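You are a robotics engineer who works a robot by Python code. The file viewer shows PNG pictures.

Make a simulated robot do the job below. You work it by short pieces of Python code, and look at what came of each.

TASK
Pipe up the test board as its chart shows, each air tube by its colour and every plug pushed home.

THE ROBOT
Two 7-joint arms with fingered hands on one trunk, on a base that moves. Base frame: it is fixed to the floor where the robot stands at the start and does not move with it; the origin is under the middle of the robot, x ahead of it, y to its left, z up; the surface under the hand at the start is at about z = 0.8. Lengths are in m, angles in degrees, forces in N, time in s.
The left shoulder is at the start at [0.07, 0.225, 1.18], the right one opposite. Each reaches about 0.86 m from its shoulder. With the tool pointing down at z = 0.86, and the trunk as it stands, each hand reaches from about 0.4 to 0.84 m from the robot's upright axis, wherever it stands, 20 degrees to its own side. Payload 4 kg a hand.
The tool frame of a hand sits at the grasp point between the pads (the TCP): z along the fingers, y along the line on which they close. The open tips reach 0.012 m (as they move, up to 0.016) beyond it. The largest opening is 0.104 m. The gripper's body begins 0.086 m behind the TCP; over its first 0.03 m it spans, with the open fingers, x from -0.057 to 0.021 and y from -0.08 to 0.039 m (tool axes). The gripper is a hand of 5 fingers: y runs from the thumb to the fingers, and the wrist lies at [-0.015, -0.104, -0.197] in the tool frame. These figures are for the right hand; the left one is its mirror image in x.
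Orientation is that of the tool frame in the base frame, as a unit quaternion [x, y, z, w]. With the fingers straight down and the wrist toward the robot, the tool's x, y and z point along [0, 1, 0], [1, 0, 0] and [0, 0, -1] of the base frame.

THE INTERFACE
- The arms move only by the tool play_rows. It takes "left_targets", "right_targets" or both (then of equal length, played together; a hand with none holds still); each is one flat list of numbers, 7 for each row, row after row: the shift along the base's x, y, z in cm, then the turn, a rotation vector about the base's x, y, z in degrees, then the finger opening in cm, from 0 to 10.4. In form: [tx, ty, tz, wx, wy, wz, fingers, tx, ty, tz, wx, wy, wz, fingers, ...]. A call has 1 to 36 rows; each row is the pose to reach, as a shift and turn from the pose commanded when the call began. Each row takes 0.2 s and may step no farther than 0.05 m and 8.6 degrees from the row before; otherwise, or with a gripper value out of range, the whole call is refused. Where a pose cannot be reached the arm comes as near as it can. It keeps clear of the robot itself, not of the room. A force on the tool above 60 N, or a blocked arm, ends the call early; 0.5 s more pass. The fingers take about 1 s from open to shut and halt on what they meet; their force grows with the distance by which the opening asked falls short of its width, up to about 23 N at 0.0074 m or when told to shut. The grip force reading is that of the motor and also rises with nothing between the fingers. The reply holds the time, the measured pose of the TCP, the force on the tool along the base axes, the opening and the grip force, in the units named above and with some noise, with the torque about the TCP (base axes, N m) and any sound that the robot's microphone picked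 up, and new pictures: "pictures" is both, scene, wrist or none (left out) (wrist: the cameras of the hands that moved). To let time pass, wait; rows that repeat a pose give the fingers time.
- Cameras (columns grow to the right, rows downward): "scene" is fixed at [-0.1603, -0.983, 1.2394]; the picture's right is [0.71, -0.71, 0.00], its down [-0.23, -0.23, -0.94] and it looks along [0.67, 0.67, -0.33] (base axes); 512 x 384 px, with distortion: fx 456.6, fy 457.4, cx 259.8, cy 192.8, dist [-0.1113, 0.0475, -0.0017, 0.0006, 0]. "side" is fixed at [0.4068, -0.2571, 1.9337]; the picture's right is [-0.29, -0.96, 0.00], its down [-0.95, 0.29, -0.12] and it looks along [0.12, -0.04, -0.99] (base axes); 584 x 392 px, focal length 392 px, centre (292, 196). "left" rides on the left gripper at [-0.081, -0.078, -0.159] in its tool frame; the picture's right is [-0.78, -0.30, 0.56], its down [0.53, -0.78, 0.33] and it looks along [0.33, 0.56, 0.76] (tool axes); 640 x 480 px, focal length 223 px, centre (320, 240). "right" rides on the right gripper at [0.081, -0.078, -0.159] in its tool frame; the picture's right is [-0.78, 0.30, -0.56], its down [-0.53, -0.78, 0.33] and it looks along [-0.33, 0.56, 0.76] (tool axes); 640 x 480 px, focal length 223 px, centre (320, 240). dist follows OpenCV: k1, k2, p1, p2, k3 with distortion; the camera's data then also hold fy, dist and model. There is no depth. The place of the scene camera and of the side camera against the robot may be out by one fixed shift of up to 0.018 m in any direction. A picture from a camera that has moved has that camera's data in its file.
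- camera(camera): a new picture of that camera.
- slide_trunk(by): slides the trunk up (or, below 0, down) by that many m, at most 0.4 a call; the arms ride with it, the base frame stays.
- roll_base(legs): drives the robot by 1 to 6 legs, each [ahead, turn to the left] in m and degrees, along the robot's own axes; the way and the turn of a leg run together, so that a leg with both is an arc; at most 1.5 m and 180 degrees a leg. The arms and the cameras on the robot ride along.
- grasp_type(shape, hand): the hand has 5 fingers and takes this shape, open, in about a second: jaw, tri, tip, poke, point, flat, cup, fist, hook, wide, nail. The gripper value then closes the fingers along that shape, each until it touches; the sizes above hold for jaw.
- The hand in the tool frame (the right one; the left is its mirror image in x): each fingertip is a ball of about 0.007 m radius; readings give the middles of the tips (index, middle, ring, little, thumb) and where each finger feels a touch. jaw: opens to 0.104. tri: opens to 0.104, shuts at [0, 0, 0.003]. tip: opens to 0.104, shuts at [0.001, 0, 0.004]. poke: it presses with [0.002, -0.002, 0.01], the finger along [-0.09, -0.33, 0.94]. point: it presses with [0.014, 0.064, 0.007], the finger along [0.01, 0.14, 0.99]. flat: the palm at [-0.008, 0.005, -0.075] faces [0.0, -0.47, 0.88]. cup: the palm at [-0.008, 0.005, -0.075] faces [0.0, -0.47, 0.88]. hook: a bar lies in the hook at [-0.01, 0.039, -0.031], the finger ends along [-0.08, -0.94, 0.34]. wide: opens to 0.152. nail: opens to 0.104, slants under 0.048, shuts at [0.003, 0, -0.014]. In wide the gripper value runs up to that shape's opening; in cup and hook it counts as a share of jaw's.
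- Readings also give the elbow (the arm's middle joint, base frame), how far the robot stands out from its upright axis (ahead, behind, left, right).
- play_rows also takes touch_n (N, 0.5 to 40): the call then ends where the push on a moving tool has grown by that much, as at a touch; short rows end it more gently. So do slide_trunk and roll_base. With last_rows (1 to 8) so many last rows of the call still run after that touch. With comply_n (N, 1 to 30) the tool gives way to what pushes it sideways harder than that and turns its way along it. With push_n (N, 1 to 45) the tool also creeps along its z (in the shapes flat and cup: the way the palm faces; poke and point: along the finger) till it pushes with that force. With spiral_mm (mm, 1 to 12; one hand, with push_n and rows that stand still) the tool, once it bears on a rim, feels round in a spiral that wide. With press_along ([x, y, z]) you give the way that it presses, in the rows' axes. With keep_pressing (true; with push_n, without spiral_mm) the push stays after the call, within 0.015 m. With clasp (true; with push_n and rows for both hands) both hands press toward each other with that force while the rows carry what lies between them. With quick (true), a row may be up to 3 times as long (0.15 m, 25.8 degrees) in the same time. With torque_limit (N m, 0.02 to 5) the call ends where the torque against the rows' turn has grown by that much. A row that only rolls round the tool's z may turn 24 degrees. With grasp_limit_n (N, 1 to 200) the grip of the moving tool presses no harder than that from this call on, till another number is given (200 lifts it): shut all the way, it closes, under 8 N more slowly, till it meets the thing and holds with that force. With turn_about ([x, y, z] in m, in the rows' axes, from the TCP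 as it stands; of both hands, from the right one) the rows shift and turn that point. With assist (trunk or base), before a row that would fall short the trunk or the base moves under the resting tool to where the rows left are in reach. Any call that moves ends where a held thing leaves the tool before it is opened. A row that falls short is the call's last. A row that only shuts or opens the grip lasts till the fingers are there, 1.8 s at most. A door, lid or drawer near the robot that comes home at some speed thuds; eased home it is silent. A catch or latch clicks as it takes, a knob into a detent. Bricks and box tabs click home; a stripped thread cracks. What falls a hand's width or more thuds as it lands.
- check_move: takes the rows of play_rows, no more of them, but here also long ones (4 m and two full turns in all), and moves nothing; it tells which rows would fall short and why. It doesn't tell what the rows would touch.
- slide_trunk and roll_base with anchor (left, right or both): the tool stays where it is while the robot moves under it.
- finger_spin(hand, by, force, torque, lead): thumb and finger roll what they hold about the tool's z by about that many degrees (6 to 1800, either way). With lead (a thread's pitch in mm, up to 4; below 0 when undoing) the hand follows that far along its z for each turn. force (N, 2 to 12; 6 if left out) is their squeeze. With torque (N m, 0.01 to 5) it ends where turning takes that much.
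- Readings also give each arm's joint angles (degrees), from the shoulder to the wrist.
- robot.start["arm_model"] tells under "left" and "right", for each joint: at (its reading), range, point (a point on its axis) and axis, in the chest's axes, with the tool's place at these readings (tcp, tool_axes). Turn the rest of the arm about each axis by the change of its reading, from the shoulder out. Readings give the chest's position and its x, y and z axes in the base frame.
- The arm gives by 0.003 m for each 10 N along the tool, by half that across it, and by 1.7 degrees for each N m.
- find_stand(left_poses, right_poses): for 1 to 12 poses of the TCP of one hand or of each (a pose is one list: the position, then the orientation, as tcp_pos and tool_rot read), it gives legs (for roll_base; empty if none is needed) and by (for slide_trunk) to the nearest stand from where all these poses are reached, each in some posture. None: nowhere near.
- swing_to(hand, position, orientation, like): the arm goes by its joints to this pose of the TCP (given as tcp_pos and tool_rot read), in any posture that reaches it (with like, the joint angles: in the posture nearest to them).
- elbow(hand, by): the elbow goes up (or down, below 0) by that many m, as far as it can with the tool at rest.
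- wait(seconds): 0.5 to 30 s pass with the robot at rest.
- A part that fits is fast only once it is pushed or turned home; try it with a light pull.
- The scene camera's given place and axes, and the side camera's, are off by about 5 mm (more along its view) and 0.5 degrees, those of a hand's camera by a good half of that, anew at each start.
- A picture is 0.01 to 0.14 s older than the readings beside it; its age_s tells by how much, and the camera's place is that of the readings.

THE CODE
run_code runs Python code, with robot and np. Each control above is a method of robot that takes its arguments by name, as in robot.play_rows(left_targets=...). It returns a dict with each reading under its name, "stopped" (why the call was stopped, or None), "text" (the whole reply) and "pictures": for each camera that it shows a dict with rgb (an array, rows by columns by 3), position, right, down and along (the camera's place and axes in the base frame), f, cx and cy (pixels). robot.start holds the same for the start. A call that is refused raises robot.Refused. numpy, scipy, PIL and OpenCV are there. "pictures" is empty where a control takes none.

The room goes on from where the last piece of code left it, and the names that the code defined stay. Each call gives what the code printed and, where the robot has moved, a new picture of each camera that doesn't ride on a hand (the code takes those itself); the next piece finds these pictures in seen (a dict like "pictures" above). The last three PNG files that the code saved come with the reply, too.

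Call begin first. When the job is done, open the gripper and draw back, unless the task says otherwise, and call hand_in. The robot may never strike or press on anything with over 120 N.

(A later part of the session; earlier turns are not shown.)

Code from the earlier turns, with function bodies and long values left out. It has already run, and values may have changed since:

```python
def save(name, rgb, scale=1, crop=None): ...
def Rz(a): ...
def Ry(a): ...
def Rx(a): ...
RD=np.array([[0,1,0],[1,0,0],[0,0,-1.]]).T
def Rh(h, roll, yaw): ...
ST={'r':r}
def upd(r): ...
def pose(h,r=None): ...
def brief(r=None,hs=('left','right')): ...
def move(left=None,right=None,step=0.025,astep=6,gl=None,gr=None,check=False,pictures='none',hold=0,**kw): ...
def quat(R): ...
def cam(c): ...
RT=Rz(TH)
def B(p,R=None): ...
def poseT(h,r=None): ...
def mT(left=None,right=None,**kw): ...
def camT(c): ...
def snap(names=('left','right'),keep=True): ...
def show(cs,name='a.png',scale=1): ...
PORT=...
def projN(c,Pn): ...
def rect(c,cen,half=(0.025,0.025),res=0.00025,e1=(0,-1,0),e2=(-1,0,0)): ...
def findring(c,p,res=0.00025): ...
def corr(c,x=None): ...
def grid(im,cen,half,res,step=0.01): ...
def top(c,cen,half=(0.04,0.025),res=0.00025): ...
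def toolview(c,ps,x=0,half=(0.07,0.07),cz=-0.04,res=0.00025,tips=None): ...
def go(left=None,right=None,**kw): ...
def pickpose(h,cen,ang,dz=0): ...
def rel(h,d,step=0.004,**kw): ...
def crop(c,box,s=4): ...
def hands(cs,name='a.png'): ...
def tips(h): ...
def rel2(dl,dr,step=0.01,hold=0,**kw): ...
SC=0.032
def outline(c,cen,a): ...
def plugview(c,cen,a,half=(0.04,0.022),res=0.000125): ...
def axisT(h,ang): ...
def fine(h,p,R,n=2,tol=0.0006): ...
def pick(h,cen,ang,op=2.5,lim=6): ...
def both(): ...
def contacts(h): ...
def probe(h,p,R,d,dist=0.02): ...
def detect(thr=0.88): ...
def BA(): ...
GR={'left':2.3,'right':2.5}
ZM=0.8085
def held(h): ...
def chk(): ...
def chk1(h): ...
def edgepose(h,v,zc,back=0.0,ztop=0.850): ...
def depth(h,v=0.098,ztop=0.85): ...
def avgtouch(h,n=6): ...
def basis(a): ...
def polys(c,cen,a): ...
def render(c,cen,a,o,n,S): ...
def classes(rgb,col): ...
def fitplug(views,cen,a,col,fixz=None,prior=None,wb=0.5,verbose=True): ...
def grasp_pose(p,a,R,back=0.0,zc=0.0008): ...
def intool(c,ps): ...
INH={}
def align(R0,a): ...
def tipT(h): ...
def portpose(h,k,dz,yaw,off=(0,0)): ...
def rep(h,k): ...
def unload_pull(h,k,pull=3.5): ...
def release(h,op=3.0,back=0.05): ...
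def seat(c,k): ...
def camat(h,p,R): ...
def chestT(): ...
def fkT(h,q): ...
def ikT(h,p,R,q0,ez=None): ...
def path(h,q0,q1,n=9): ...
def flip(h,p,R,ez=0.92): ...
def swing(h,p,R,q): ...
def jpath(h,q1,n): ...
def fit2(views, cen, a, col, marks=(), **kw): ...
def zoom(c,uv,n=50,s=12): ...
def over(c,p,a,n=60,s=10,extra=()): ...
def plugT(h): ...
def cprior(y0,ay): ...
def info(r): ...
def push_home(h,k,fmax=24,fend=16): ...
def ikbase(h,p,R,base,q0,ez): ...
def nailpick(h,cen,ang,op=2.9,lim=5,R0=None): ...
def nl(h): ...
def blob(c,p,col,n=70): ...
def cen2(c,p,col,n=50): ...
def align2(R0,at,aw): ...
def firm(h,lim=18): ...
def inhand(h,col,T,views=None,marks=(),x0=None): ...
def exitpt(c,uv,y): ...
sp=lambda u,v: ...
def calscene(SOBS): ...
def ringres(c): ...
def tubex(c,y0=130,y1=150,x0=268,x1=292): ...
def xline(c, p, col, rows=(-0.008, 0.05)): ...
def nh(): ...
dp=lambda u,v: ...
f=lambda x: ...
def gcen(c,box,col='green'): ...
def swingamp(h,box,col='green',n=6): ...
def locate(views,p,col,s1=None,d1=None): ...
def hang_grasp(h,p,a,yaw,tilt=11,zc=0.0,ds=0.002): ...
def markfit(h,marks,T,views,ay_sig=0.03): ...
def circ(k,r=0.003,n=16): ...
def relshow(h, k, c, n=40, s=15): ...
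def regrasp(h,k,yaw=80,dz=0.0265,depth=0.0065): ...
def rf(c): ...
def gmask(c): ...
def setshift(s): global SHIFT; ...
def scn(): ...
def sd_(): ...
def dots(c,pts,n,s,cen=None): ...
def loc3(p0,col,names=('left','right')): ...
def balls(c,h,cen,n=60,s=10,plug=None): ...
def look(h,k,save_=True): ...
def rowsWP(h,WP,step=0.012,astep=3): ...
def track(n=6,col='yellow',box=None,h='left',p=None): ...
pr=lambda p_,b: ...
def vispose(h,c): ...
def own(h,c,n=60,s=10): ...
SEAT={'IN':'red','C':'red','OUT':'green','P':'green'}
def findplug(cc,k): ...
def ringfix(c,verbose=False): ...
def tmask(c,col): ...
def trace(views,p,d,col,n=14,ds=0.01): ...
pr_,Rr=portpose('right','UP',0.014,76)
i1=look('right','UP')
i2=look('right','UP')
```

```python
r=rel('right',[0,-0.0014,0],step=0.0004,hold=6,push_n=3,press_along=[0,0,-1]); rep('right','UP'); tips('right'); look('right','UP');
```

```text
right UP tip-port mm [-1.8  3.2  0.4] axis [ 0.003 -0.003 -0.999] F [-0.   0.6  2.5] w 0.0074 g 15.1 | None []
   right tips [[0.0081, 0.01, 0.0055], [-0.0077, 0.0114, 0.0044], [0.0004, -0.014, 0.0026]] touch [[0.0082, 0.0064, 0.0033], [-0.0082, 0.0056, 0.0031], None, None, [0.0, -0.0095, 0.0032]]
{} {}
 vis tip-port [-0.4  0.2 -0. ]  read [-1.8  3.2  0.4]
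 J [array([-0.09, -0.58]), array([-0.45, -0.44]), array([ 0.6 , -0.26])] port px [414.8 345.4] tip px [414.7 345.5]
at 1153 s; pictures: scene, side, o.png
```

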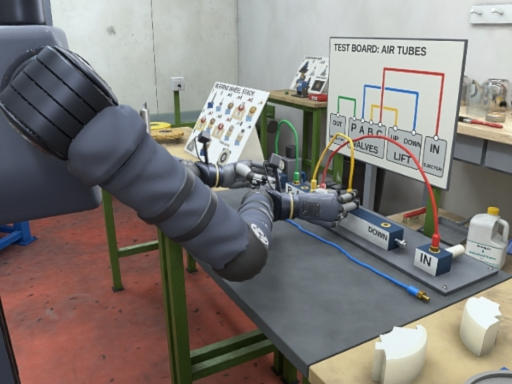

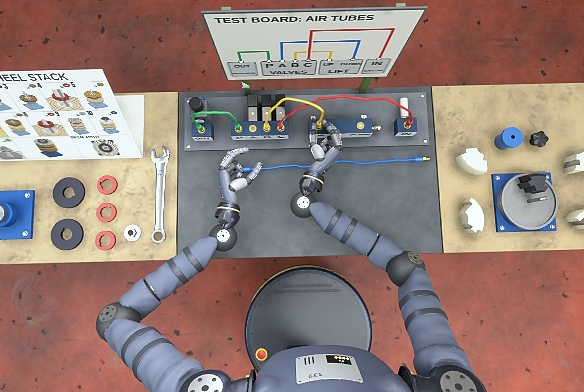

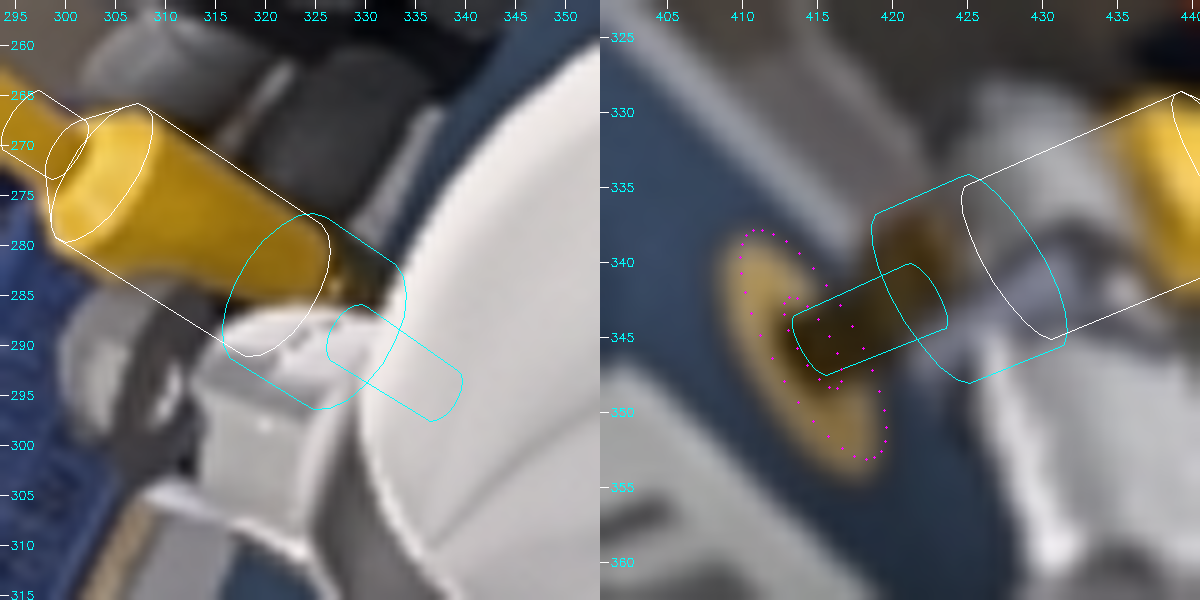

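```python
for i in range(6):
    r=rel('right',[0,0,-0.0013],hold=2); rep('right','UP'); tips('right')
    if r['right_mean force'][2]>5.5 or not held('right'): break
look('right','UP');
```

```text
right UP tip-port mm [-4.2  1.5 -1.2] axis [-0.     0.004 -0.999] F [-0.   0.7  4.1] w 0.0075 g 15.2 | None []
   right tips [[0.0082, 0.0096, 0.0051], [-0.0077, 0.0114, 0.0044], [0.001, -0.0131, 0.0024]] touch [[0.0094, 0.0058, 0.0043], [-0.0077, 0.0059, 0.0029], None, None, [0.0012, -0.0103, 0.003]]
right UP tip-port mm [-3.7  1.9 -1.4] axis [ 0.001  0.004 -0.999] F [0.2 0.  5.8] w 0.0075 g 14.7 | None []
   right tips [[0.0082, 0.0096, 0.0051], [-0.0077, 0.0114, 0.0044], [0.001, -0.0131, 0.0024]] touch [[0.0094, 0.0061, 0.0036], [-0.0079, 0.0057, 0.0027], None, None, [0.0008, -0.0086, 0.0026]]
{} {}
 vis tip-port [-1.  -0.2 -1.6]  read [-3.7  1.9 -1.4]
 J [array([-0.09, -0.58]), array([-0.45, -0.44]), array([ 0.6 , -0.26])] port px [413.5 345.6] tip px [412.7 346.7]
at 1155 s; pictures: scene, side, o.png
```

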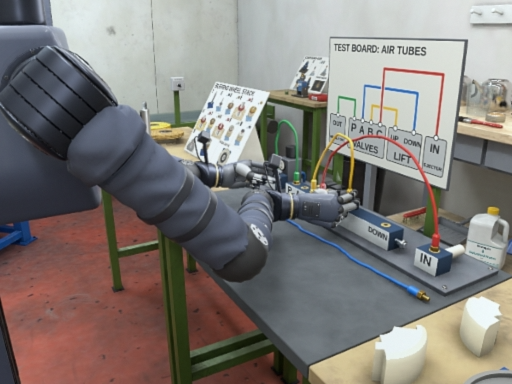

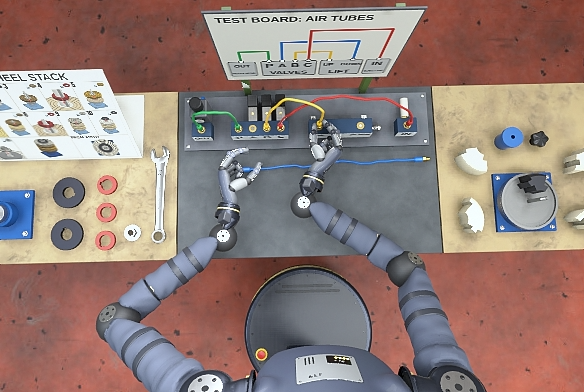

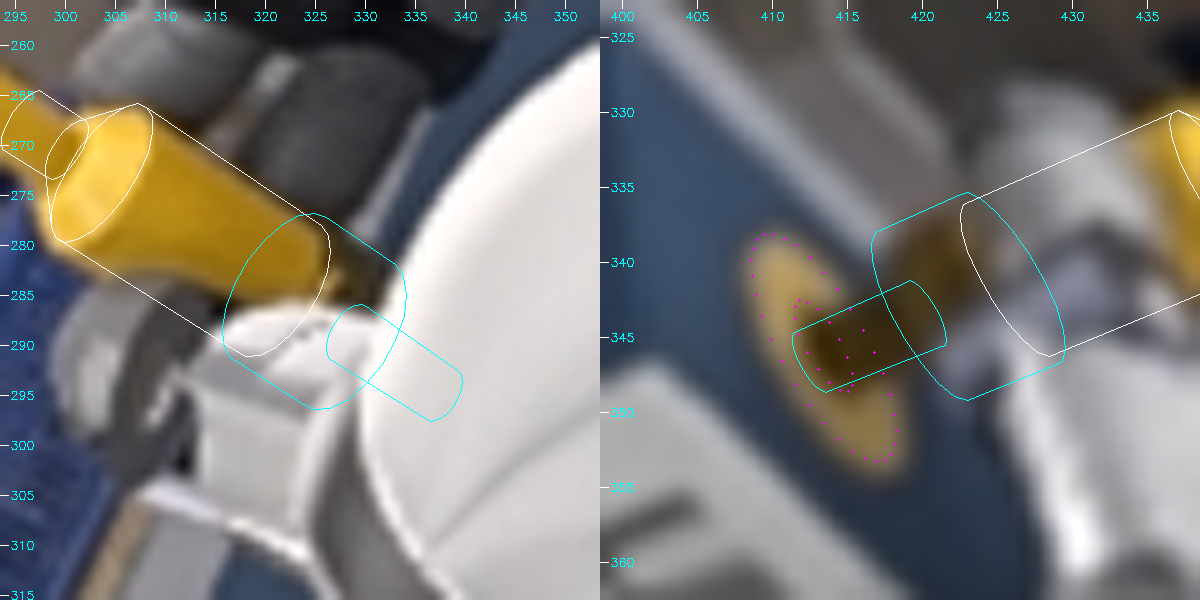

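```python
r=rel('right',[0.0008,0,0.002],step=0.001,hold=2); rep('right','UP')
def softspiral(h,k,rmax=0.002,turns=3,push=3,n=33):
    rows=[]
    for i in range(1,n+1):
        t=i/n; rr=rmax*min(1,t*1.15+0.1) if i<n-2 else rmax*(n-i)/3; a_=2*np.pi*turns*t
        rows+=[float(x) for x in np.r_[RT@np.array([rr*np.cos(a_),rr*np.sin(a_),0])*100,0,0,0,GR[h]]]
    rows+=rows[-7:]*2
    r=upd(robot.play_rows(**{h+'_targets':rows},pictures='none',push_n=push,press_along=[0,0,-1])); rep(h,k); tips(h)
softspiral('right','UP'); look('right','UP');
```

```text
right UP tip-port mm [-1.8  2.4 -1.2] axis [-0.003  0.003 -0.999] F [-0.6  0.5  3.8] w 0.0075 g 14.8 | None []
right UP tip-port mm [-2.1  1.  -3.1] axis [ 0.     0.002 -0.999] F [0.5 0.2 2.7] w 0.007 g 15.2 | None []
   right tips [[0.0093, 0.0087, 0.0043], [-0.0077, 0.0114, 0.0044], [-0.0004, -0.0137, 0.0028]] touch [[0.0083, 0.0046, 0.0043], [-0.0087, 0.0062, 0.0028], None, None, [0.0006, -0.0102, 0.0036]]
{} {}
 vis tip-port [ 0.1 -1.3 -5.4]  read [-2.1  1.  -3.1]
 J [array([-0.09, -0.58]), array([-0.45, -0.44]), array([ 0.6 , -0.26])] port px [413.6 345.7] tip px [411.  347.6]
at 1163 s; pictures: scene, side, o.png
```

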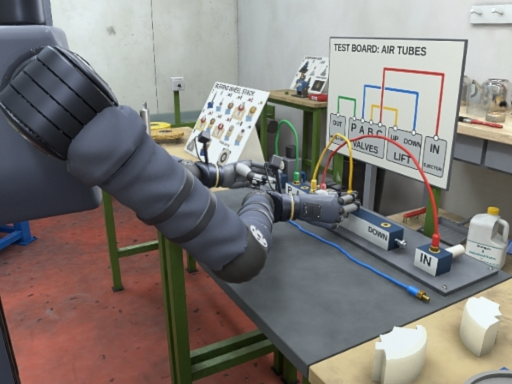

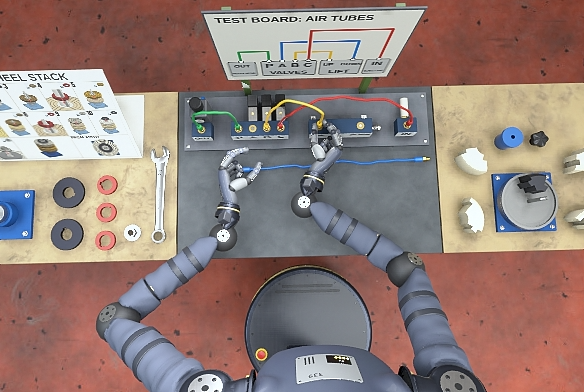

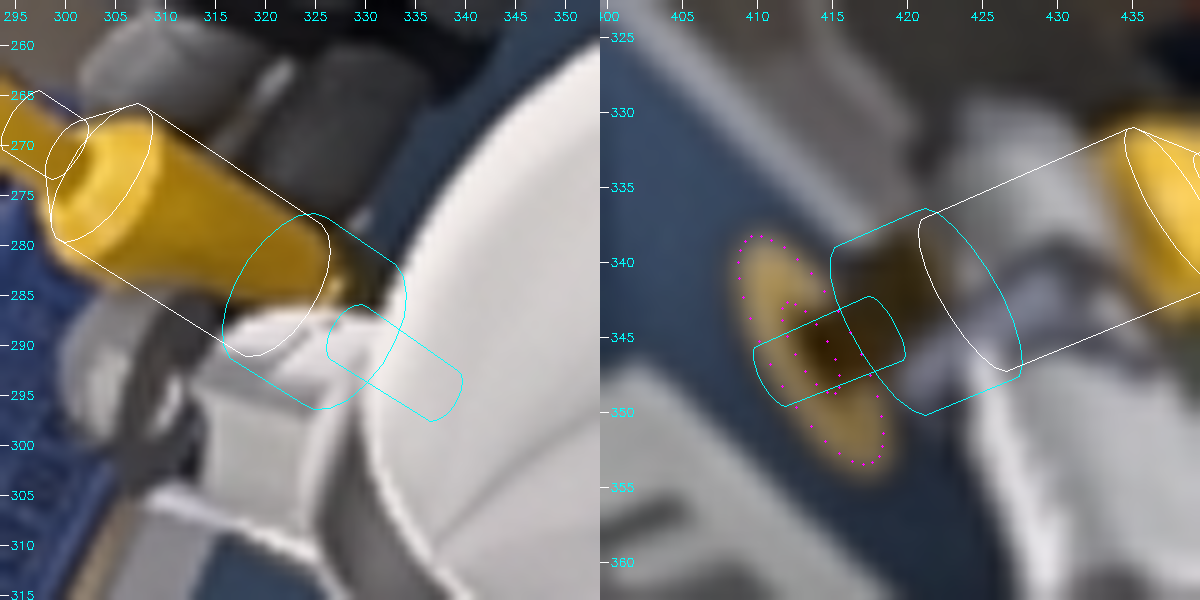

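```python
for i in range(6):
    r=rel('right',[0,0,-0.0015],hold=2); rep('right','UP')
    if r['right_mean force'][2]>6.5 or not held('right'): break
tips('right'); chk1('right')
if tipT('right')[2]-PORT['UP'][2]<-0.0045:
    rel('right',[0,0,0],hold=3,grasp_limit_n=21); tips('right'); chk1('right')
    sn=push_home('right','UP'); print(sn)
look('right','UP');
```

```text
right UP tip-port mm [-2.2  2.1 -5.1] axis [ 0.     0.002 -0.999] F [ 0.2 -0.1  3.7] w 0.0073 g 14.2 | None []
right UP tip-port mm [-1.8  1.9 -5.6] axis [ 0.     0.002 -0.999] F [ 0.3 -0.7  5.4] w 0.0073 g 15.1 | None []
right UP tip-port mm [-2.   1.9 -6. ] axis [ 0.     0.002 -0.999] F [ 0.3 -1.1  5.7] w 0.0073 g 15.0 | None []
right UP tip-port mm [-2.6  0.6 -8.2] axis [ 0.     0.002 -0.999] F [-0.  -1.   6.6] w 0.0074 g 15.4 | None []
   right tips [[0.0089, 0.0105, 0.0041], [-0.0077, 0.0114, 0.0044], [0.0003, -0.014, 0.003]] touch [[0.0092, 0.0057, 0.0035], [-0.0087, 0.0053, 0.0022], None, None, [0.0006, -0.0091, 0.0025]]
   right tips [[0.0111, 0.0104, 0.0044], [-0.01, 0.0109, 0.0042], [0.0011, -0.0151, 0.0035]] touch [[0.0108, 0.005, 0.0036], [-0.0106, 0.006, 0.004], None, None, [0.002, -0.0096, 0.0031]]
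right UP tip-port mm [ -3.5   2.4 -10. ] axis [ 0.     0.002 -0.999] F [-0.2 -1.8  8. ] w 0.0067 g 20.9 | None []
right UP tip-port mm [ -1.6   1.7 -10.7] axis [ 0.004  0.005 -0.999] F [ 0.4 -0.8  8.9] w 0.0059 g 21.4 | None []
right UP tip-port mm [ -1.3   1.7 -11.1] axis [ 0.005  0.005 -0.999] F [ 0.4 -2.1 11.1] w 0.0065 g 21.6 | None []
right UP tip-port mm [ -1.5   1.5 -11.2] axis [ 0.012  0.002 -0.999] F [ 1.8 -1.8 14.7] w 0.0075 g 21.5 | None []
right UP tip-port mm [ -1.    0.2 -11.3] axis [ 0.013  0.004 -0.999] F [ 1.1 -2.3 16.8] w 0.0075 g 20.9 | None []
right UP tip-port mm [ -1.3   0.6 -16.4] axis [ 0.008  0.001 -0.999] F [ 1.5 -2.1 13.9] w 0.0071 g 21.0 | None []
right UP tip-port mm [ -1.4   0.2 -15.3] axis [ 0.009  0.    -0.999] F [ 0.6 -2.7 14.1] w 0.0078 g 21.3 | None []
right UP tip-port mm [ -1.5   0.5 -15.3] axis [ 0.014  0.001 -0.999] F [ 1.1 -2.3 16.2] w 0.0078 g 20.8 | None []
right UP tip-port mm [ -1.5   1.3 -16.8] axis [ 0.014  0.001 -0.999] F [ 0.3 -2.2 16.7] w 0.0077 g 21.0 | None []
right UP tip-port mm [ -0.7   1.5 -18.8] axis [ 0.014  0.002 -0.999] F [ 1.  -1.2 15.7] w 0.0078 g 21.5 | None ['heard: snap']
right UP tip-port mm [ -0.6   1.7 -19.1] axis [ 0.014  0.002 -0.999] F [ 1.  -0.8 17.4] w 0.008 g 21.1 | None []
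   right tips [[0.0051, 0.0109, 0.0039], [-0.009, 0.0126, 0.0045], [0.0002, -0.0137, 0.0027]] touch [[0.0054, 0.0069, 0.004], [-0.0103, 0.0079, 0.0037], None, None, [-0.0002, -0.0072, 0.0034]]
True
{'DOWN': array([ 0.4, -0.6])} {}
 vis tip-port [  1.5  -0.6 -18.8]  read [ -0.6   1.7 -19.1]
 J [array([-0.09, -0.57]), array([-0.45, -0.43]), array([ 0.59, -0.26])] port px [413.6 345.1] tip px [403.  349.2]
at 1176 s; pictures: scene, side, o.png
```

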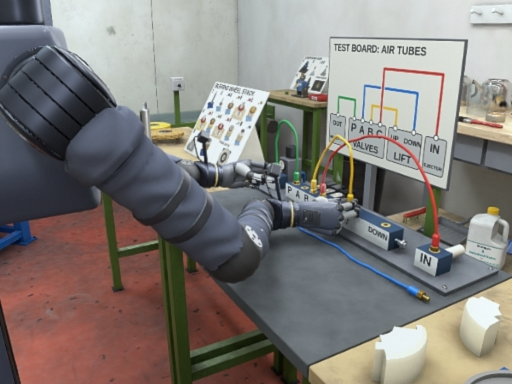

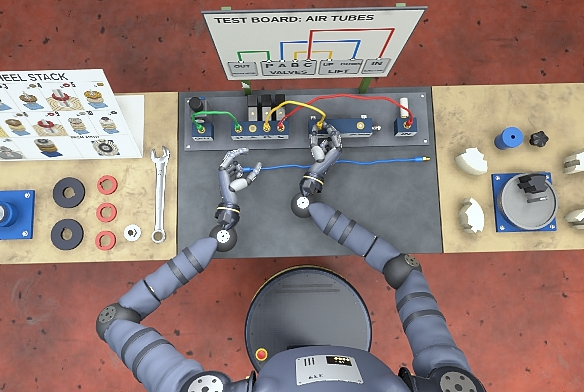

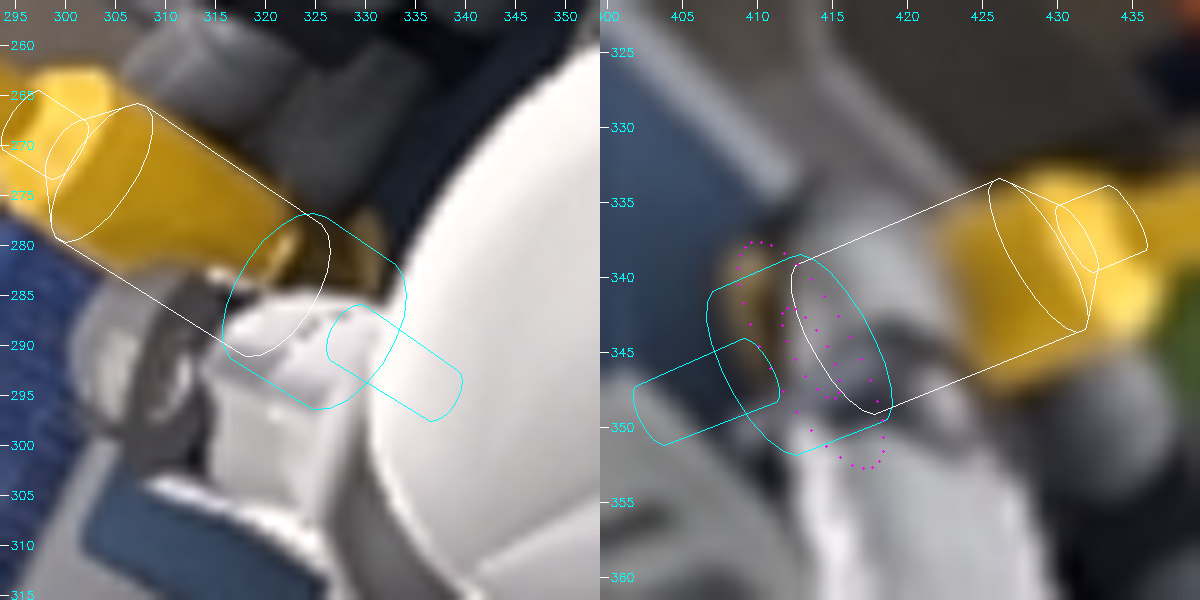

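```python
unload_pull('right','UP',pull=1.8); tips('right')
release('right',op=3.0,back=0.06); SEAT['UP']='yellow'
cs=snap(['left','right'],keep=False); pL,aL=PORT['UP']+[0,0,SC-0.0125],np.array([0,0,-1.])
save('o.png',np.hstack([over(rf(cs[0]),pL,aL,n=50,s=12),over(rf(cs[1]),pL,aL,n=60,s=10)])); show(cs,'h.png'); both()
```

```text
right UP tip-port mm [ -0.9   1.8 -18.6] axis [ 0.006  0.001 -0.999] F [ 1.1 -0.8 12.3] w 0.0081 g 21.3 | None []
right UP tip-port mm [ -1.    1.6 -18.5] axis [ 0.     0.002 -0.999] F [1.6 0.9 7. ] w 0.0072 g 20.8 | None []
right UP tip-port mm [ -1.4   1.9 -18.4] axis [-0.003  0.002 -0.999] F [0.8 1.5 1.8] w 0.007 g 21.1 | None []
right UP tip-port mm [ -1.4   2.  -18.3] axis [-0.006  0.002 -0.999] F [-0.3  0.8 -0.9] w 0.007 g 21.0 | None []
right UP tip-port mm [ -1.1   1.7 -18.4] axis [-0.006  0.002 -0.999] F [-0.   1.2 -5.4] w 0.007 g 20.5 | None []
   right tips [[0.0088, 0.0088, 0.0043], [-0.0071, 0.0113, 0.0038], [-0.0005, -0.0144, 0.0035]] touch [[0.0081, 0.0045, 0.0036], [-0.0085, 0.0059, 0.0029], None, None, [-0.0013, -0.0089, 0.0029]]
t 1184.5 stopped None
  right pT [ 0.7102 -0.2447  0.8812] F [-0.4, -0.3, -0.7] w 0.0283 g 0.1 q [ 35.   9. -69.  83. 128.  85.  -2.] elb [ 0.34 -0.46  0.9 ]
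   right tips [[0.0076, 0.0217, 0.0039], [-0.0076, 0.0224, 0.004], [-0.0008, -0.0233, 0.0031]] touch None
t 1184.5 stopped None
  left pT [ 0.6789 -0.0388  0.8938] F [0.3, 0.1, -0.7] w 0.0349 g 0.1 q [ 32.  52. -66. 108. 140.  43.   2.] elb [0.28 0.27 0.99]
  right pT [ 0.7102 -0.2447  0.8812] F [-0.4, -0.3, -0.7] w 0.0283 g 0.1 q [ 35.   9. -69.  83. 128.  85.  -2.] elb [ 0.34 -0.46  0.9 ]
   left tips [[-0.0085, 0.0246, 0.0041], [0.0092, 0.0246, 0.0035], [0.0002, -0.0258, 0.0029]] touch None
   right tips [[0.0076, 0.0217, 0.0039], [-0.0076, 0.0224, 0.004], [-0.0008, -0.0233, 0.0031]] touch None
at 1184 s; pictures: scene, side, o.png, h.png
```

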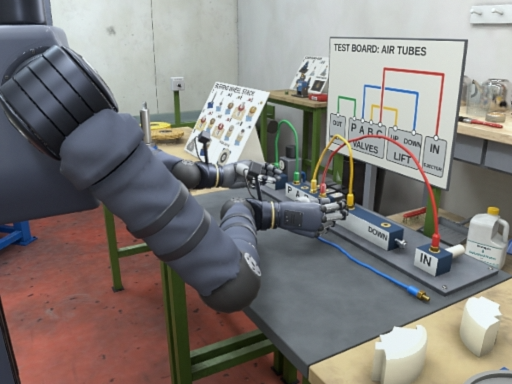

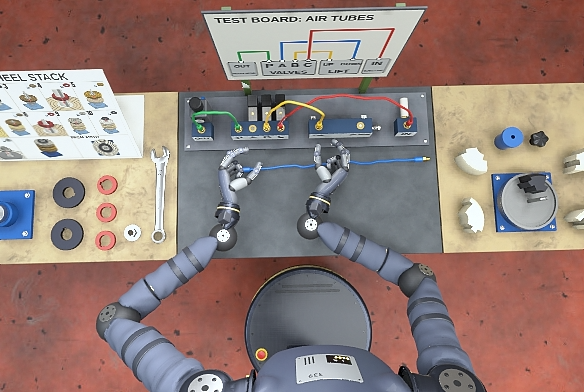

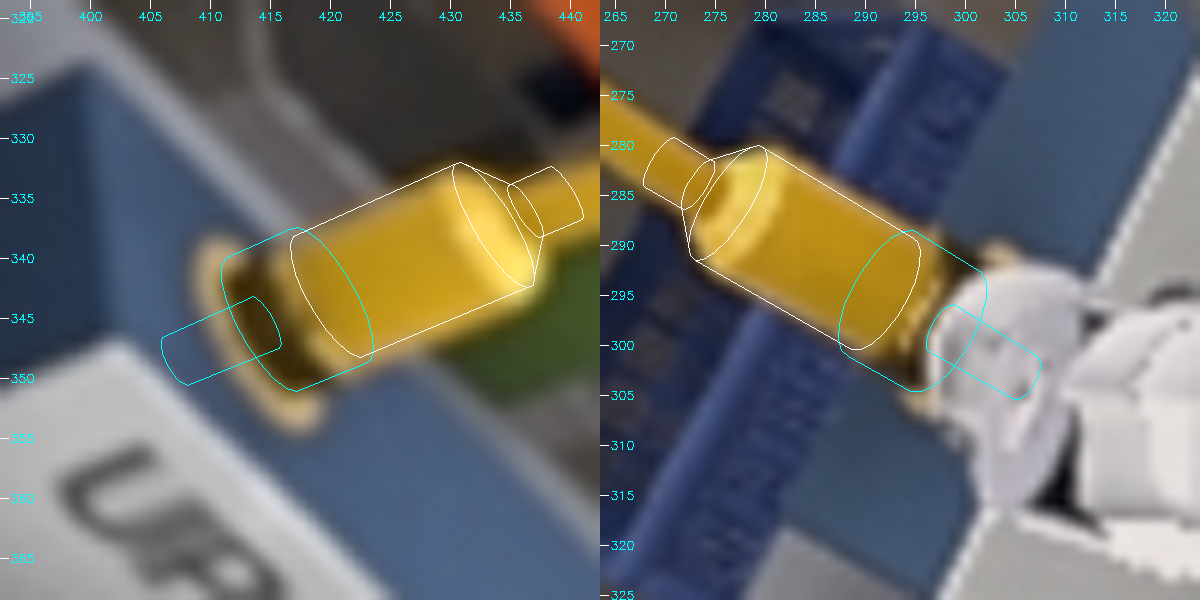

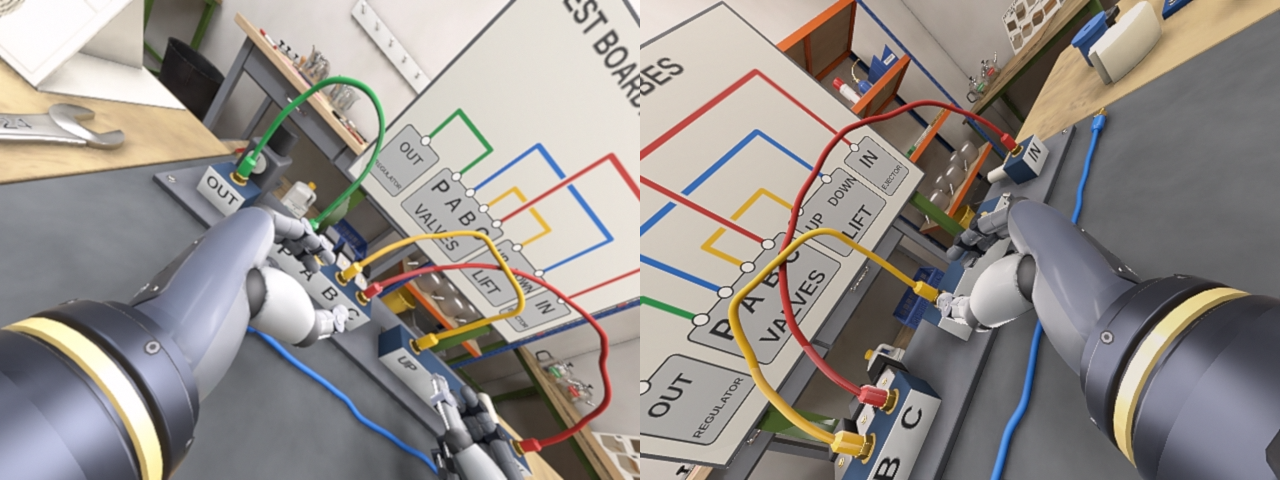

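```python
go(right=(np.array([0.65,-0.30,0.93]),Rh('right',83,60)),left=(np.array([0.62,0.10,0.95]),Rh('left',82,45)),step=0.02,astep=4)
go(right=(np.array([0.63,-0.42,0.97]),Rh('right',82,38)),step=0.02,astep=4); brief(hs=['right'])
pt,Rt=np.array([0.60,-0.42,1.0]),Rh('right',65,30)
q1=flip('right',pt,Rt,ez=1.05); swing('right',pt,Rt,q1)
ql=np.array(ST['r']['left_joint angles'])
for yaw in (88,93,97): print(yaw,ikT('left',PORT['A']+[0,0,0.02],Rh('left',84,yaw),ql,ez=0.92))
q=np.array([77,41,-90,117,41,-79,81.])
WP=[([0.68,-0.52,0.80],RD),([0.65,-0.47,0.95],Rx(-4)@Ry(-10)@RD),([0.63,-0.35,1.10],Rx(-6)@Ry(-25)@RD),([0.62,-0.2,1.22],Rx(-8)@Ry(-40)@RD),([0.618,-0.11,1.30],Rx(-10)@Ry(-48)@RD),([0.618,-0.10,1.37],Rx(-10)@Ry(-48)@RD)]
for p,R in WP:
    q,e=ikT('right',np.array(p),R,q,ez=None); print(p,np.round(q),round(e,2),np.round(fkT('right',q)[2][3],2))
```

```text
t 1188.7 stopped None
  right pT [ 0.6296 -0.4213  0.968 ] F [0.7, -0.2, 0.2] w 0.0283 g 0.1 q [ 31.  70. -60. 122. 143.  35.   8.] elb [ 0.22 -0.73  1.06]
[ 30.7  69.7 -60.1 122.1 143.3  35.2   7.5] [ 11.  70. -22. 130.  25. -34. 121.] 5.3900660955479376e-05
[ 0.629 -0.42   0.969] x [0.09 0.12 0.99] z [ 0.61  0.78 -0.14] elb [ 0.22 -0.73  1.06] wr [ 0.43 -0.51  0.98] dIN 0.19
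[ 0.587 -0.359  1.03 ] x [-0.07  0.01  1.  ] z [0.32 0.95 0.02] elb [ 0.21 -0.73  1.06] wr [ 0.43 -0.51  1.  ] dIN 0.28
[ 0.55  -0.331  1.026] x [-0.03  0.1   0.99] z [ 0.11  0.99 -0.1 ] elb [ 0.2  -0.73  1.05] wr [ 0.43 -0.52  1.03] dIN 0.32
[ 0.556 -0.35   0.997] x [0.09 0.3  0.95] z [ 0.15  0.94 -0.31] elb [ 0.19 -0.73  1.05] wr [ 0.42 -0.52  1.05] dIN 0.29
[ 0.6  -0.42  1.  ] x [0.21 0.37 0.91] z [ 0.45  0.78 -0.42] elb [ 0.18 -0.73  1.05] wr [ 0.42 -0.53  1.07] dIN 0.23
t 1191.9 stopped None
  right pT [ 0.6008 -0.4212  0.9995] F [0.1, 0.1, -0.3] w 0.0283 g 0.1 q [ 10.  69. -21. 130.  25. -34. 119.] elb [ 0.18 -0.73  1.05]
   right tips [[0.0076, 0.0217, 0.0039], [-0.0076, 0.0224, 0.004], [-0.0008, -0.0233, 0.0031]] touch None
88 (array([ 38.3129,  13.9537, -60.8223,  72.982 , 133.7343,  83.4647,   1.1312]), np.float64(1.6659918200149934e-05))
93 (array([ 38.9581,  10.1738, -59.4586,  68.6922, 132.4185,  87.24  ,   1.3555]), np.float64(1.8489719662960964e-05))
97 (array([ 39.2296,   6.7809, -57.3196,  64.7245, 130.4893,  89.5507,   1.4622]), np.float64(2.0598150365057372e-05))
[0.68, -0.52, 0.8] [ 71.  57. -94.  91.  48. -44.  54.] 0.0 [ 0.33 -0.69  1.1 ]
[0.65, -0.47, 0.95] [ 82.  62. -88. 116.  41. -64.  63.] 0.0 [ 0.31 -0.71  1.15]
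[0.63, -0.35, 1.1] [ 95.  46. -82. 127.  38. -88.  74.] 0.0 [ 0.39 -0.65  1.19]
[0.62, -0.2, 1.22] [ 108.   18.  -81.  116.   34. -103.   79.] 0.0 [ 0.45 -0.51  1.27]
[0.618, -0.11, 1.3] [ 116.    2.  -80.  100.   32. -102.   76.] 0.0 [ 0.44 -0.42  1.32]
[0.618, -0.1, 1.37] [122.  -1. -75.  89.  36. -99.  68.] 0.0 [ 0.42 -0.41  1.35]
at 1192 s; pictures: scene, side
```

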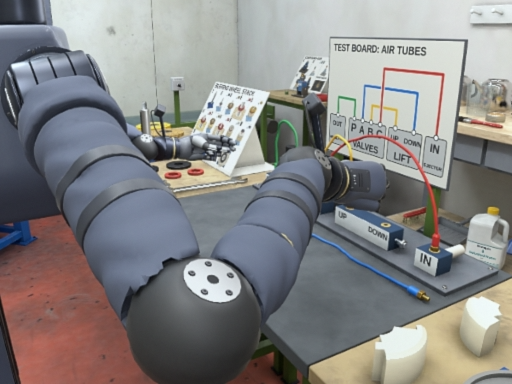

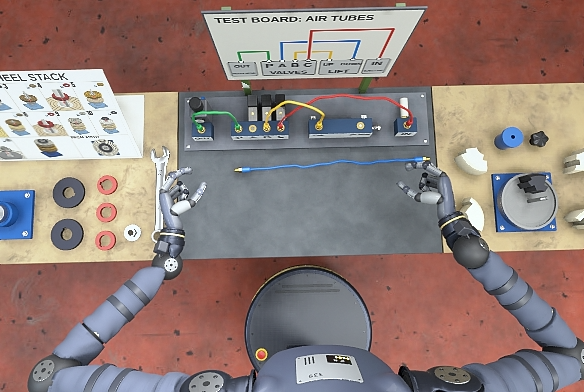

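```python
go(right=(np.array([0.61,-0.50,0.93]),RD),step=0.02,astep=4)
upd(robot.grasp_type(shape='nail',hand='right')); GR['right']=2.9; rel('right',[0,0,0],hold=2)
go(right=(np.array([0.62,-0.535,0.90]),RD),step=0.015,hold=1); brief(hs=['right'])
cA=snap(['right'],keep=False)[0]
go(right=(np.array([0.665,-0.545,0.885]),Rz(10)@RD),step=0.012,astep=4,hold=1)
cB=snap(['right'],keep=False)[0]; d1=sd_(); show([cA,cB],'h.png')
pbl,abl,im=fitplug([ringfix(cA,True)|{'name':'none'},ringfix(cB,True)|{'name':'none'}],[0.679,-0.519,ZM],[0,-1,0],'blue',fixz=ZM); print(pbl,abl); save('o.png',np.hstack([im,over(d1,pbl,abl,n=40,s=10)]))
```

```text
t 1200.3 stopped None
  right pT [ 0.6214 -0.5351  0.8991] F [-0.1, -0.6, 0.0] w 0.0289 g 0.1 q [ 44.  66. -48. 111.  50. -66.  41.] elb [ 0.26 -0.72  1.07]
  ring DOWN [-0.7 -0.8]
  plug IN perp -0.6 along 0.7
  ring DOWN [-1.   0.4]
  plug IN perp -0.4 along -0.8
[ 0.6777 -0.5187  0.8085] [ 0.0224 -0.9997  0.    ]
at 1202 s; pictures: scene, side, h.png, o.png
```

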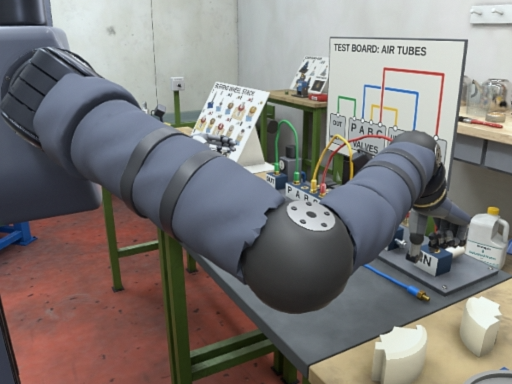

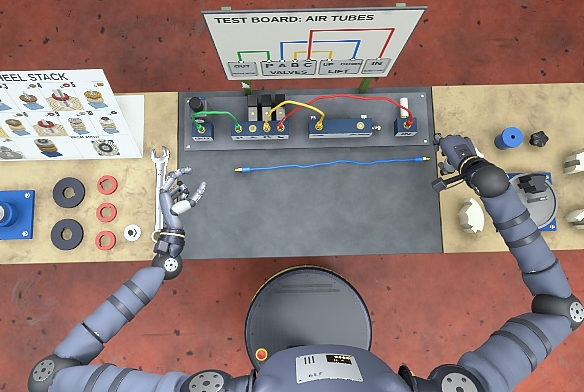

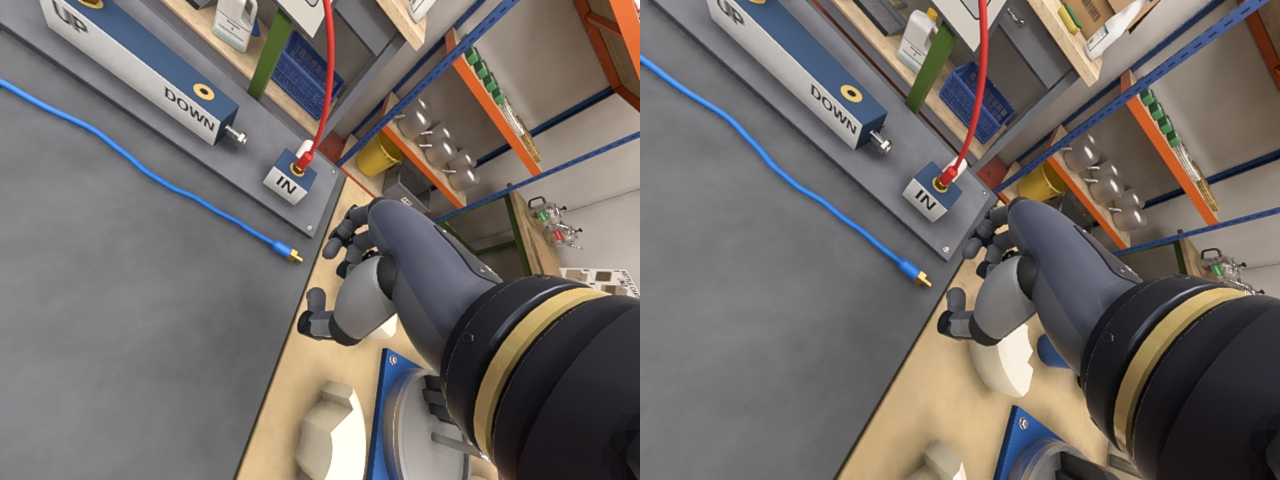

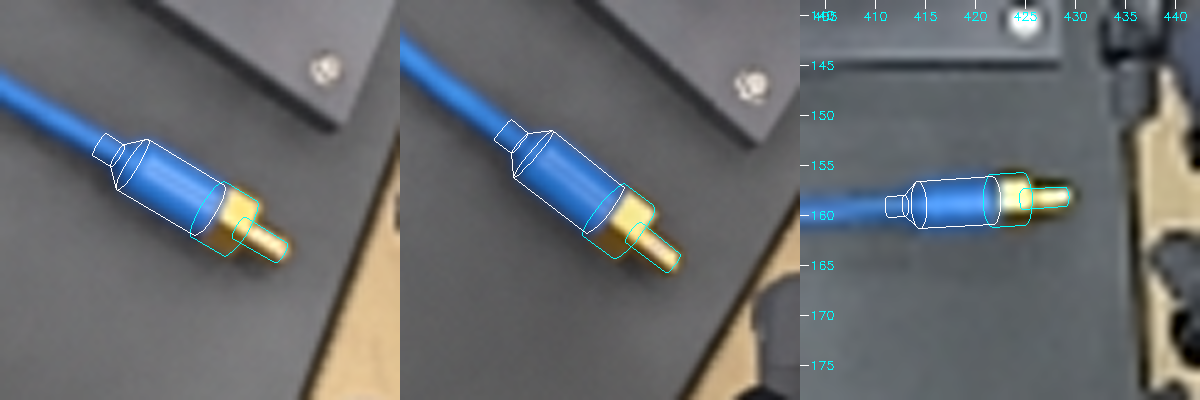

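```python
go(right=(np.array([0.64,-0.53,0.90]),RD),step=0.015,astep=4)
upd(robot.grasp_type(shape='poke',hand='right')); print(ST['r']['right_fingertips'],ST['r']['right_width']); GR['right']=min(10.4,max(0,ST['r']['right_width']*100))
Rp=Rz(-10)@RD; tipt=np.array([0.002,-0.002,0.01]); tgt=np.array([0.699,-0.521,0.8025])
go(right=(tgt+[0,0,0.035]-Rp@tipt,Rp),step=0.01,astep=3,hold=2); brief(hs=['right']); print(ST['r']['right_fingertips'])
c=snap(['right'],keep=False)[0]; s1=scn()
save('o.png',np.hstack([dots(c,[tgt,tgt+[0,0,0.035]],200,3),dots(s1,[tgt,tgt+[0,0,0.035]],120,5)]))
```

```text
[[0.0025, 0.0048, 0.0051], [-0.009, -0.0032, -0.0417], [-0.0246, -0.0062, -0.0486], [-0.0372, -0.0079, -0.0562], [0.0113, -0.0006, -0.0388]] 0.0
t 1206.5 stopped None
  right pT [ 0.6988 -0.5227  0.8469] F [0.4, -0.07, -0.32] w 0.0 g 0.1 q [ 49.  50. -53.  92.  39. -67.  46.] elb [ 0.32 -0.67  1.03]
[[0.0025, 0.0002, 0.003], [-0.0092, -0.0031, -0.0464], [-0.0246, -0.0073, -0.0556], [-0.0366, -0.0096, -0.062], [0.006, -0.0029, -0.0406]]
at 1207 s; pictures: scene, side, o.png
```

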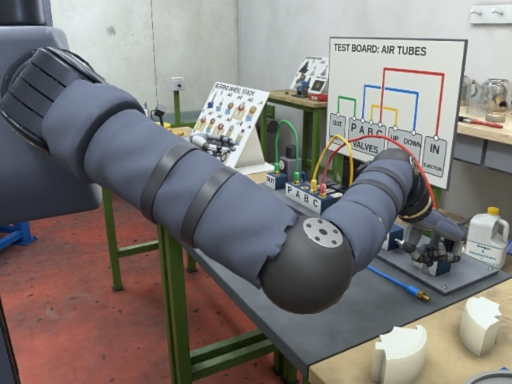

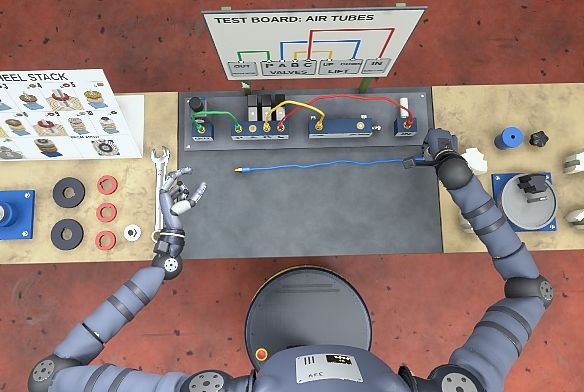

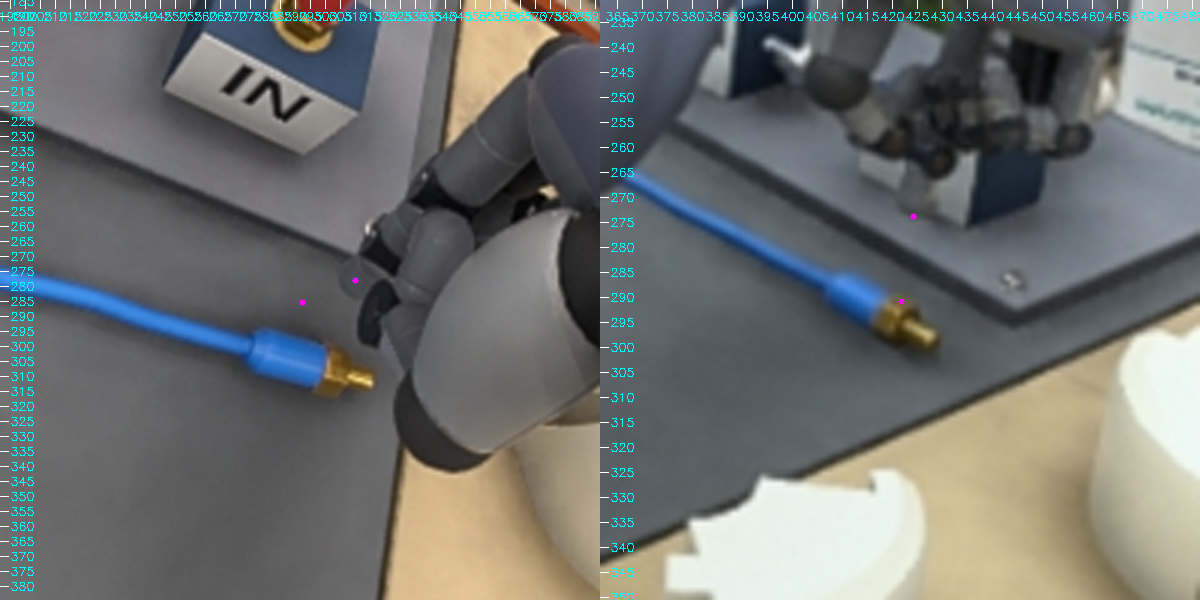

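```python
r=rel('right',[-0.002,0.001,-0.0345],step=0.004,touch_n=2); brief(hs=['right']); tips('right')
if not r['stopped']:
    r=rel('right',[-0.045,0,0],step=0.003,touch_n=3); brief(hs=['right'])
    rel('right',[0.008,0,0.003],step=0.004); rel('right',[0,0,0.06],step=0.012)
    go(right=(np.array([0.60,-0.535,0.90]),RD),step=0.015,astep=3)
    upd(robot.grasp_type(shape='nail',hand='right')); GR['right']=2.9; rel('right',[0,0,0],hold=2)
    cA=snap(['right'],keep=False)[0]
    go(right=(np.array([0.63,-0.55,0.88]),Rz(10)@RD),step=0.012,astep=4,hold=1)
    cB=snap(['right'],keep=False)[0]; d1=sd_(); show([cA,cB],'h.png')
    pbl,abl,im=fitplug([rf(cA),rf(cB)],[0.638,-0.518,ZM],[-0.1,-1,0],'blue',fixz=ZM); print(pbl,abl); save('o.png',np.hstack([im,over(d1,pbl,abl,n=40,s=10)]))
```

```text
t 1208.7 stopped None
  right pT [ 0.6968 -0.5231  0.8135] F [-0.6, 0.2, 0.6] w 0.0 g 0.0 q [ 46.  49. -53.  90.  36. -63.  48.] elb [ 0.32 -0.67  1.02]
   right tips [[0.0025, 0.0002, 0.003], [-0.0092, -0.0031, -0.0464], [0.006, -0.0029, -0.0406]] touch None
t 1212.2 stopped None
  right pT [ 0.6518 -0.5213  0.8136] F [-0.1, 0.4, 0.5] w 0.0 g 0.0 q [ 41.  55. -53. 101.  35. -64.  54.] elb [ 0.28 -0.69  1.02]
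[ 0.6361 -0.5147  0.8085] [-0.2637 -0.9646  0.    ]
at 1221 s; pictures: scene, side, h.png, o.png
```

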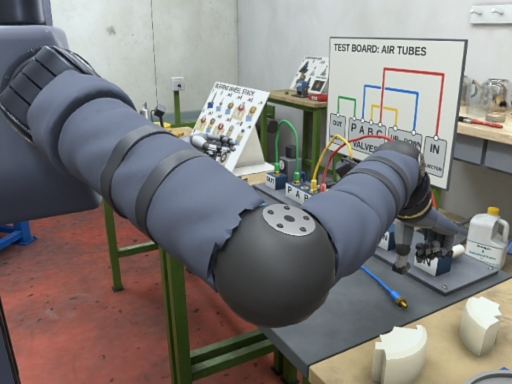

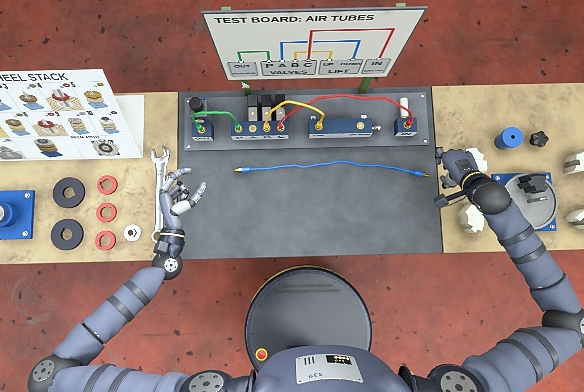

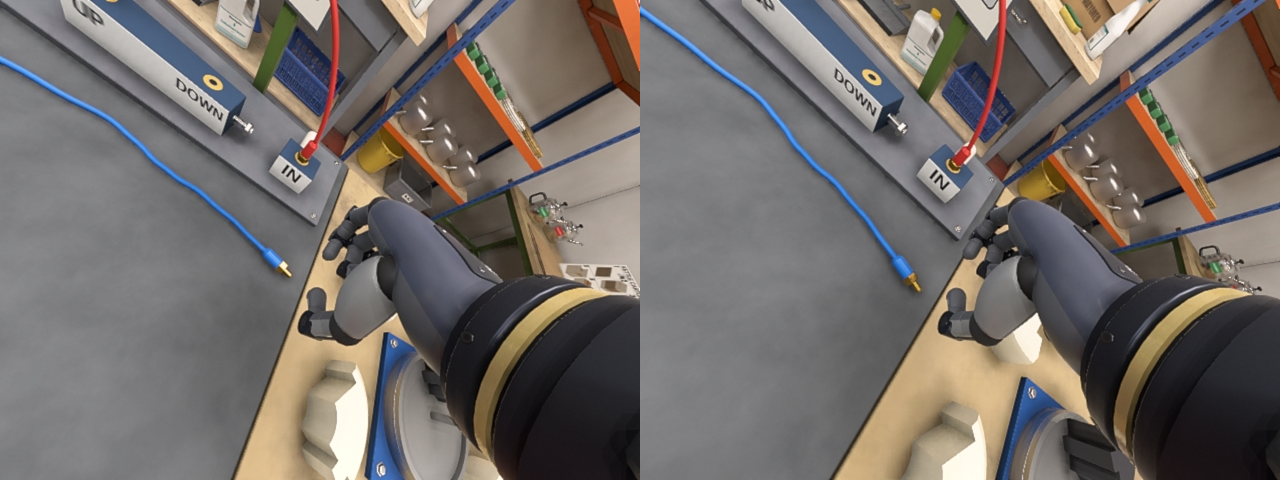

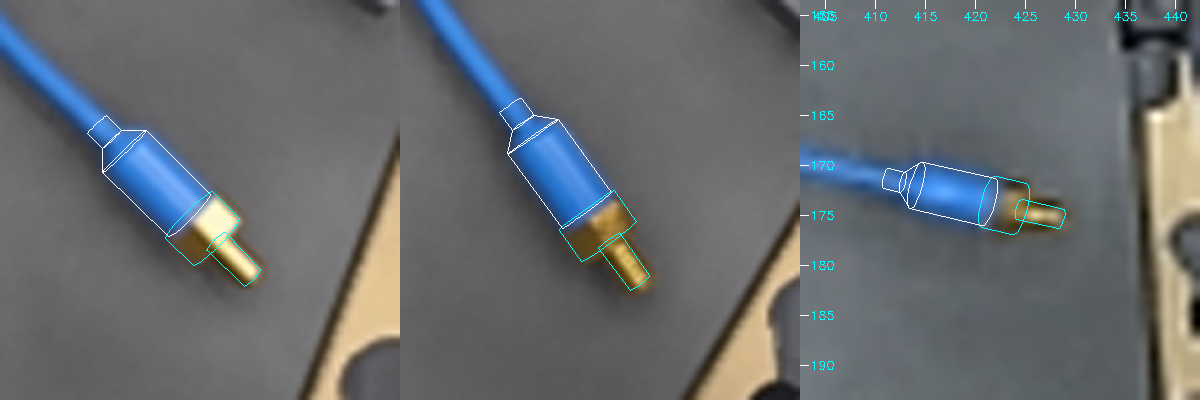

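```python
go(right=(np.array([0.635,-0.52,0.87]),Rz(-15.3)@RD),step=0.012,astep=4)
ok=nailpick('right',pbl+abl*0.001,-15.3); print(ok)
```

```text
t 1229.2 stopped stopped in row 11 (right hand): the force on the tool changed by as much as was asked; the commanded pose now lies on the row's line, as far along as the tool got
  right pT [ 0.6345 -0.5194  0.7937] F [-0.5, -0.5, 0.7] w 0.0288 g 0.0 q [ 38.  55. -53. 103.  30. -67.  62.] elb [ 0.28 -0.69  1.01]
   right tips [[0.0023, 0.021, -0.0131], [-0.009, -0.004, -0.0474], [0.0021, -0.0234, -0.0149]] touch [[0.0053, 0.0168, -0.0071], None, None, None, None]
t 1232.0 stopped None
  right pT [ 0.6357 -0.5183  0.7934] F [0.73, -0.4, 2.68] w 0.0133 g 5.3 q [ 38.  54. -53. 103.  29. -67.  62.] elb [ 0.28 -0.69  1.01]
   right tips [[0.0035, 0.0124, -0.0142], [-0.01, -0.0039, -0.0495], [0.0029, -0.0155, -0.0153]] touch [[0.0041, 0.0109, -0.0128], None, None, None, [0.0026, -0.0088, -0.0147]]
t 1233.4 stopped None
  right pT [ 0.6347 -0.5198  0.8054] F [0.24, -0.25, -0.06] w 0.0121 g 4.9 q [ 39.  55. -52. 104.  31. -69.  61.] elb [ 0.28 -0.69  1.02]
   right tips [[0.004, 0.0116, -0.0138], [-0.0088, -0.003, -0.0573], [0.0029, -0.0155, -0.0153]] touch [[0.0033, 0.0089, -0.0166], None, None, None, [0.0031, -0.0091, -0.0138]]
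True
at 1233 s; pictures: scene, side, a.png
```

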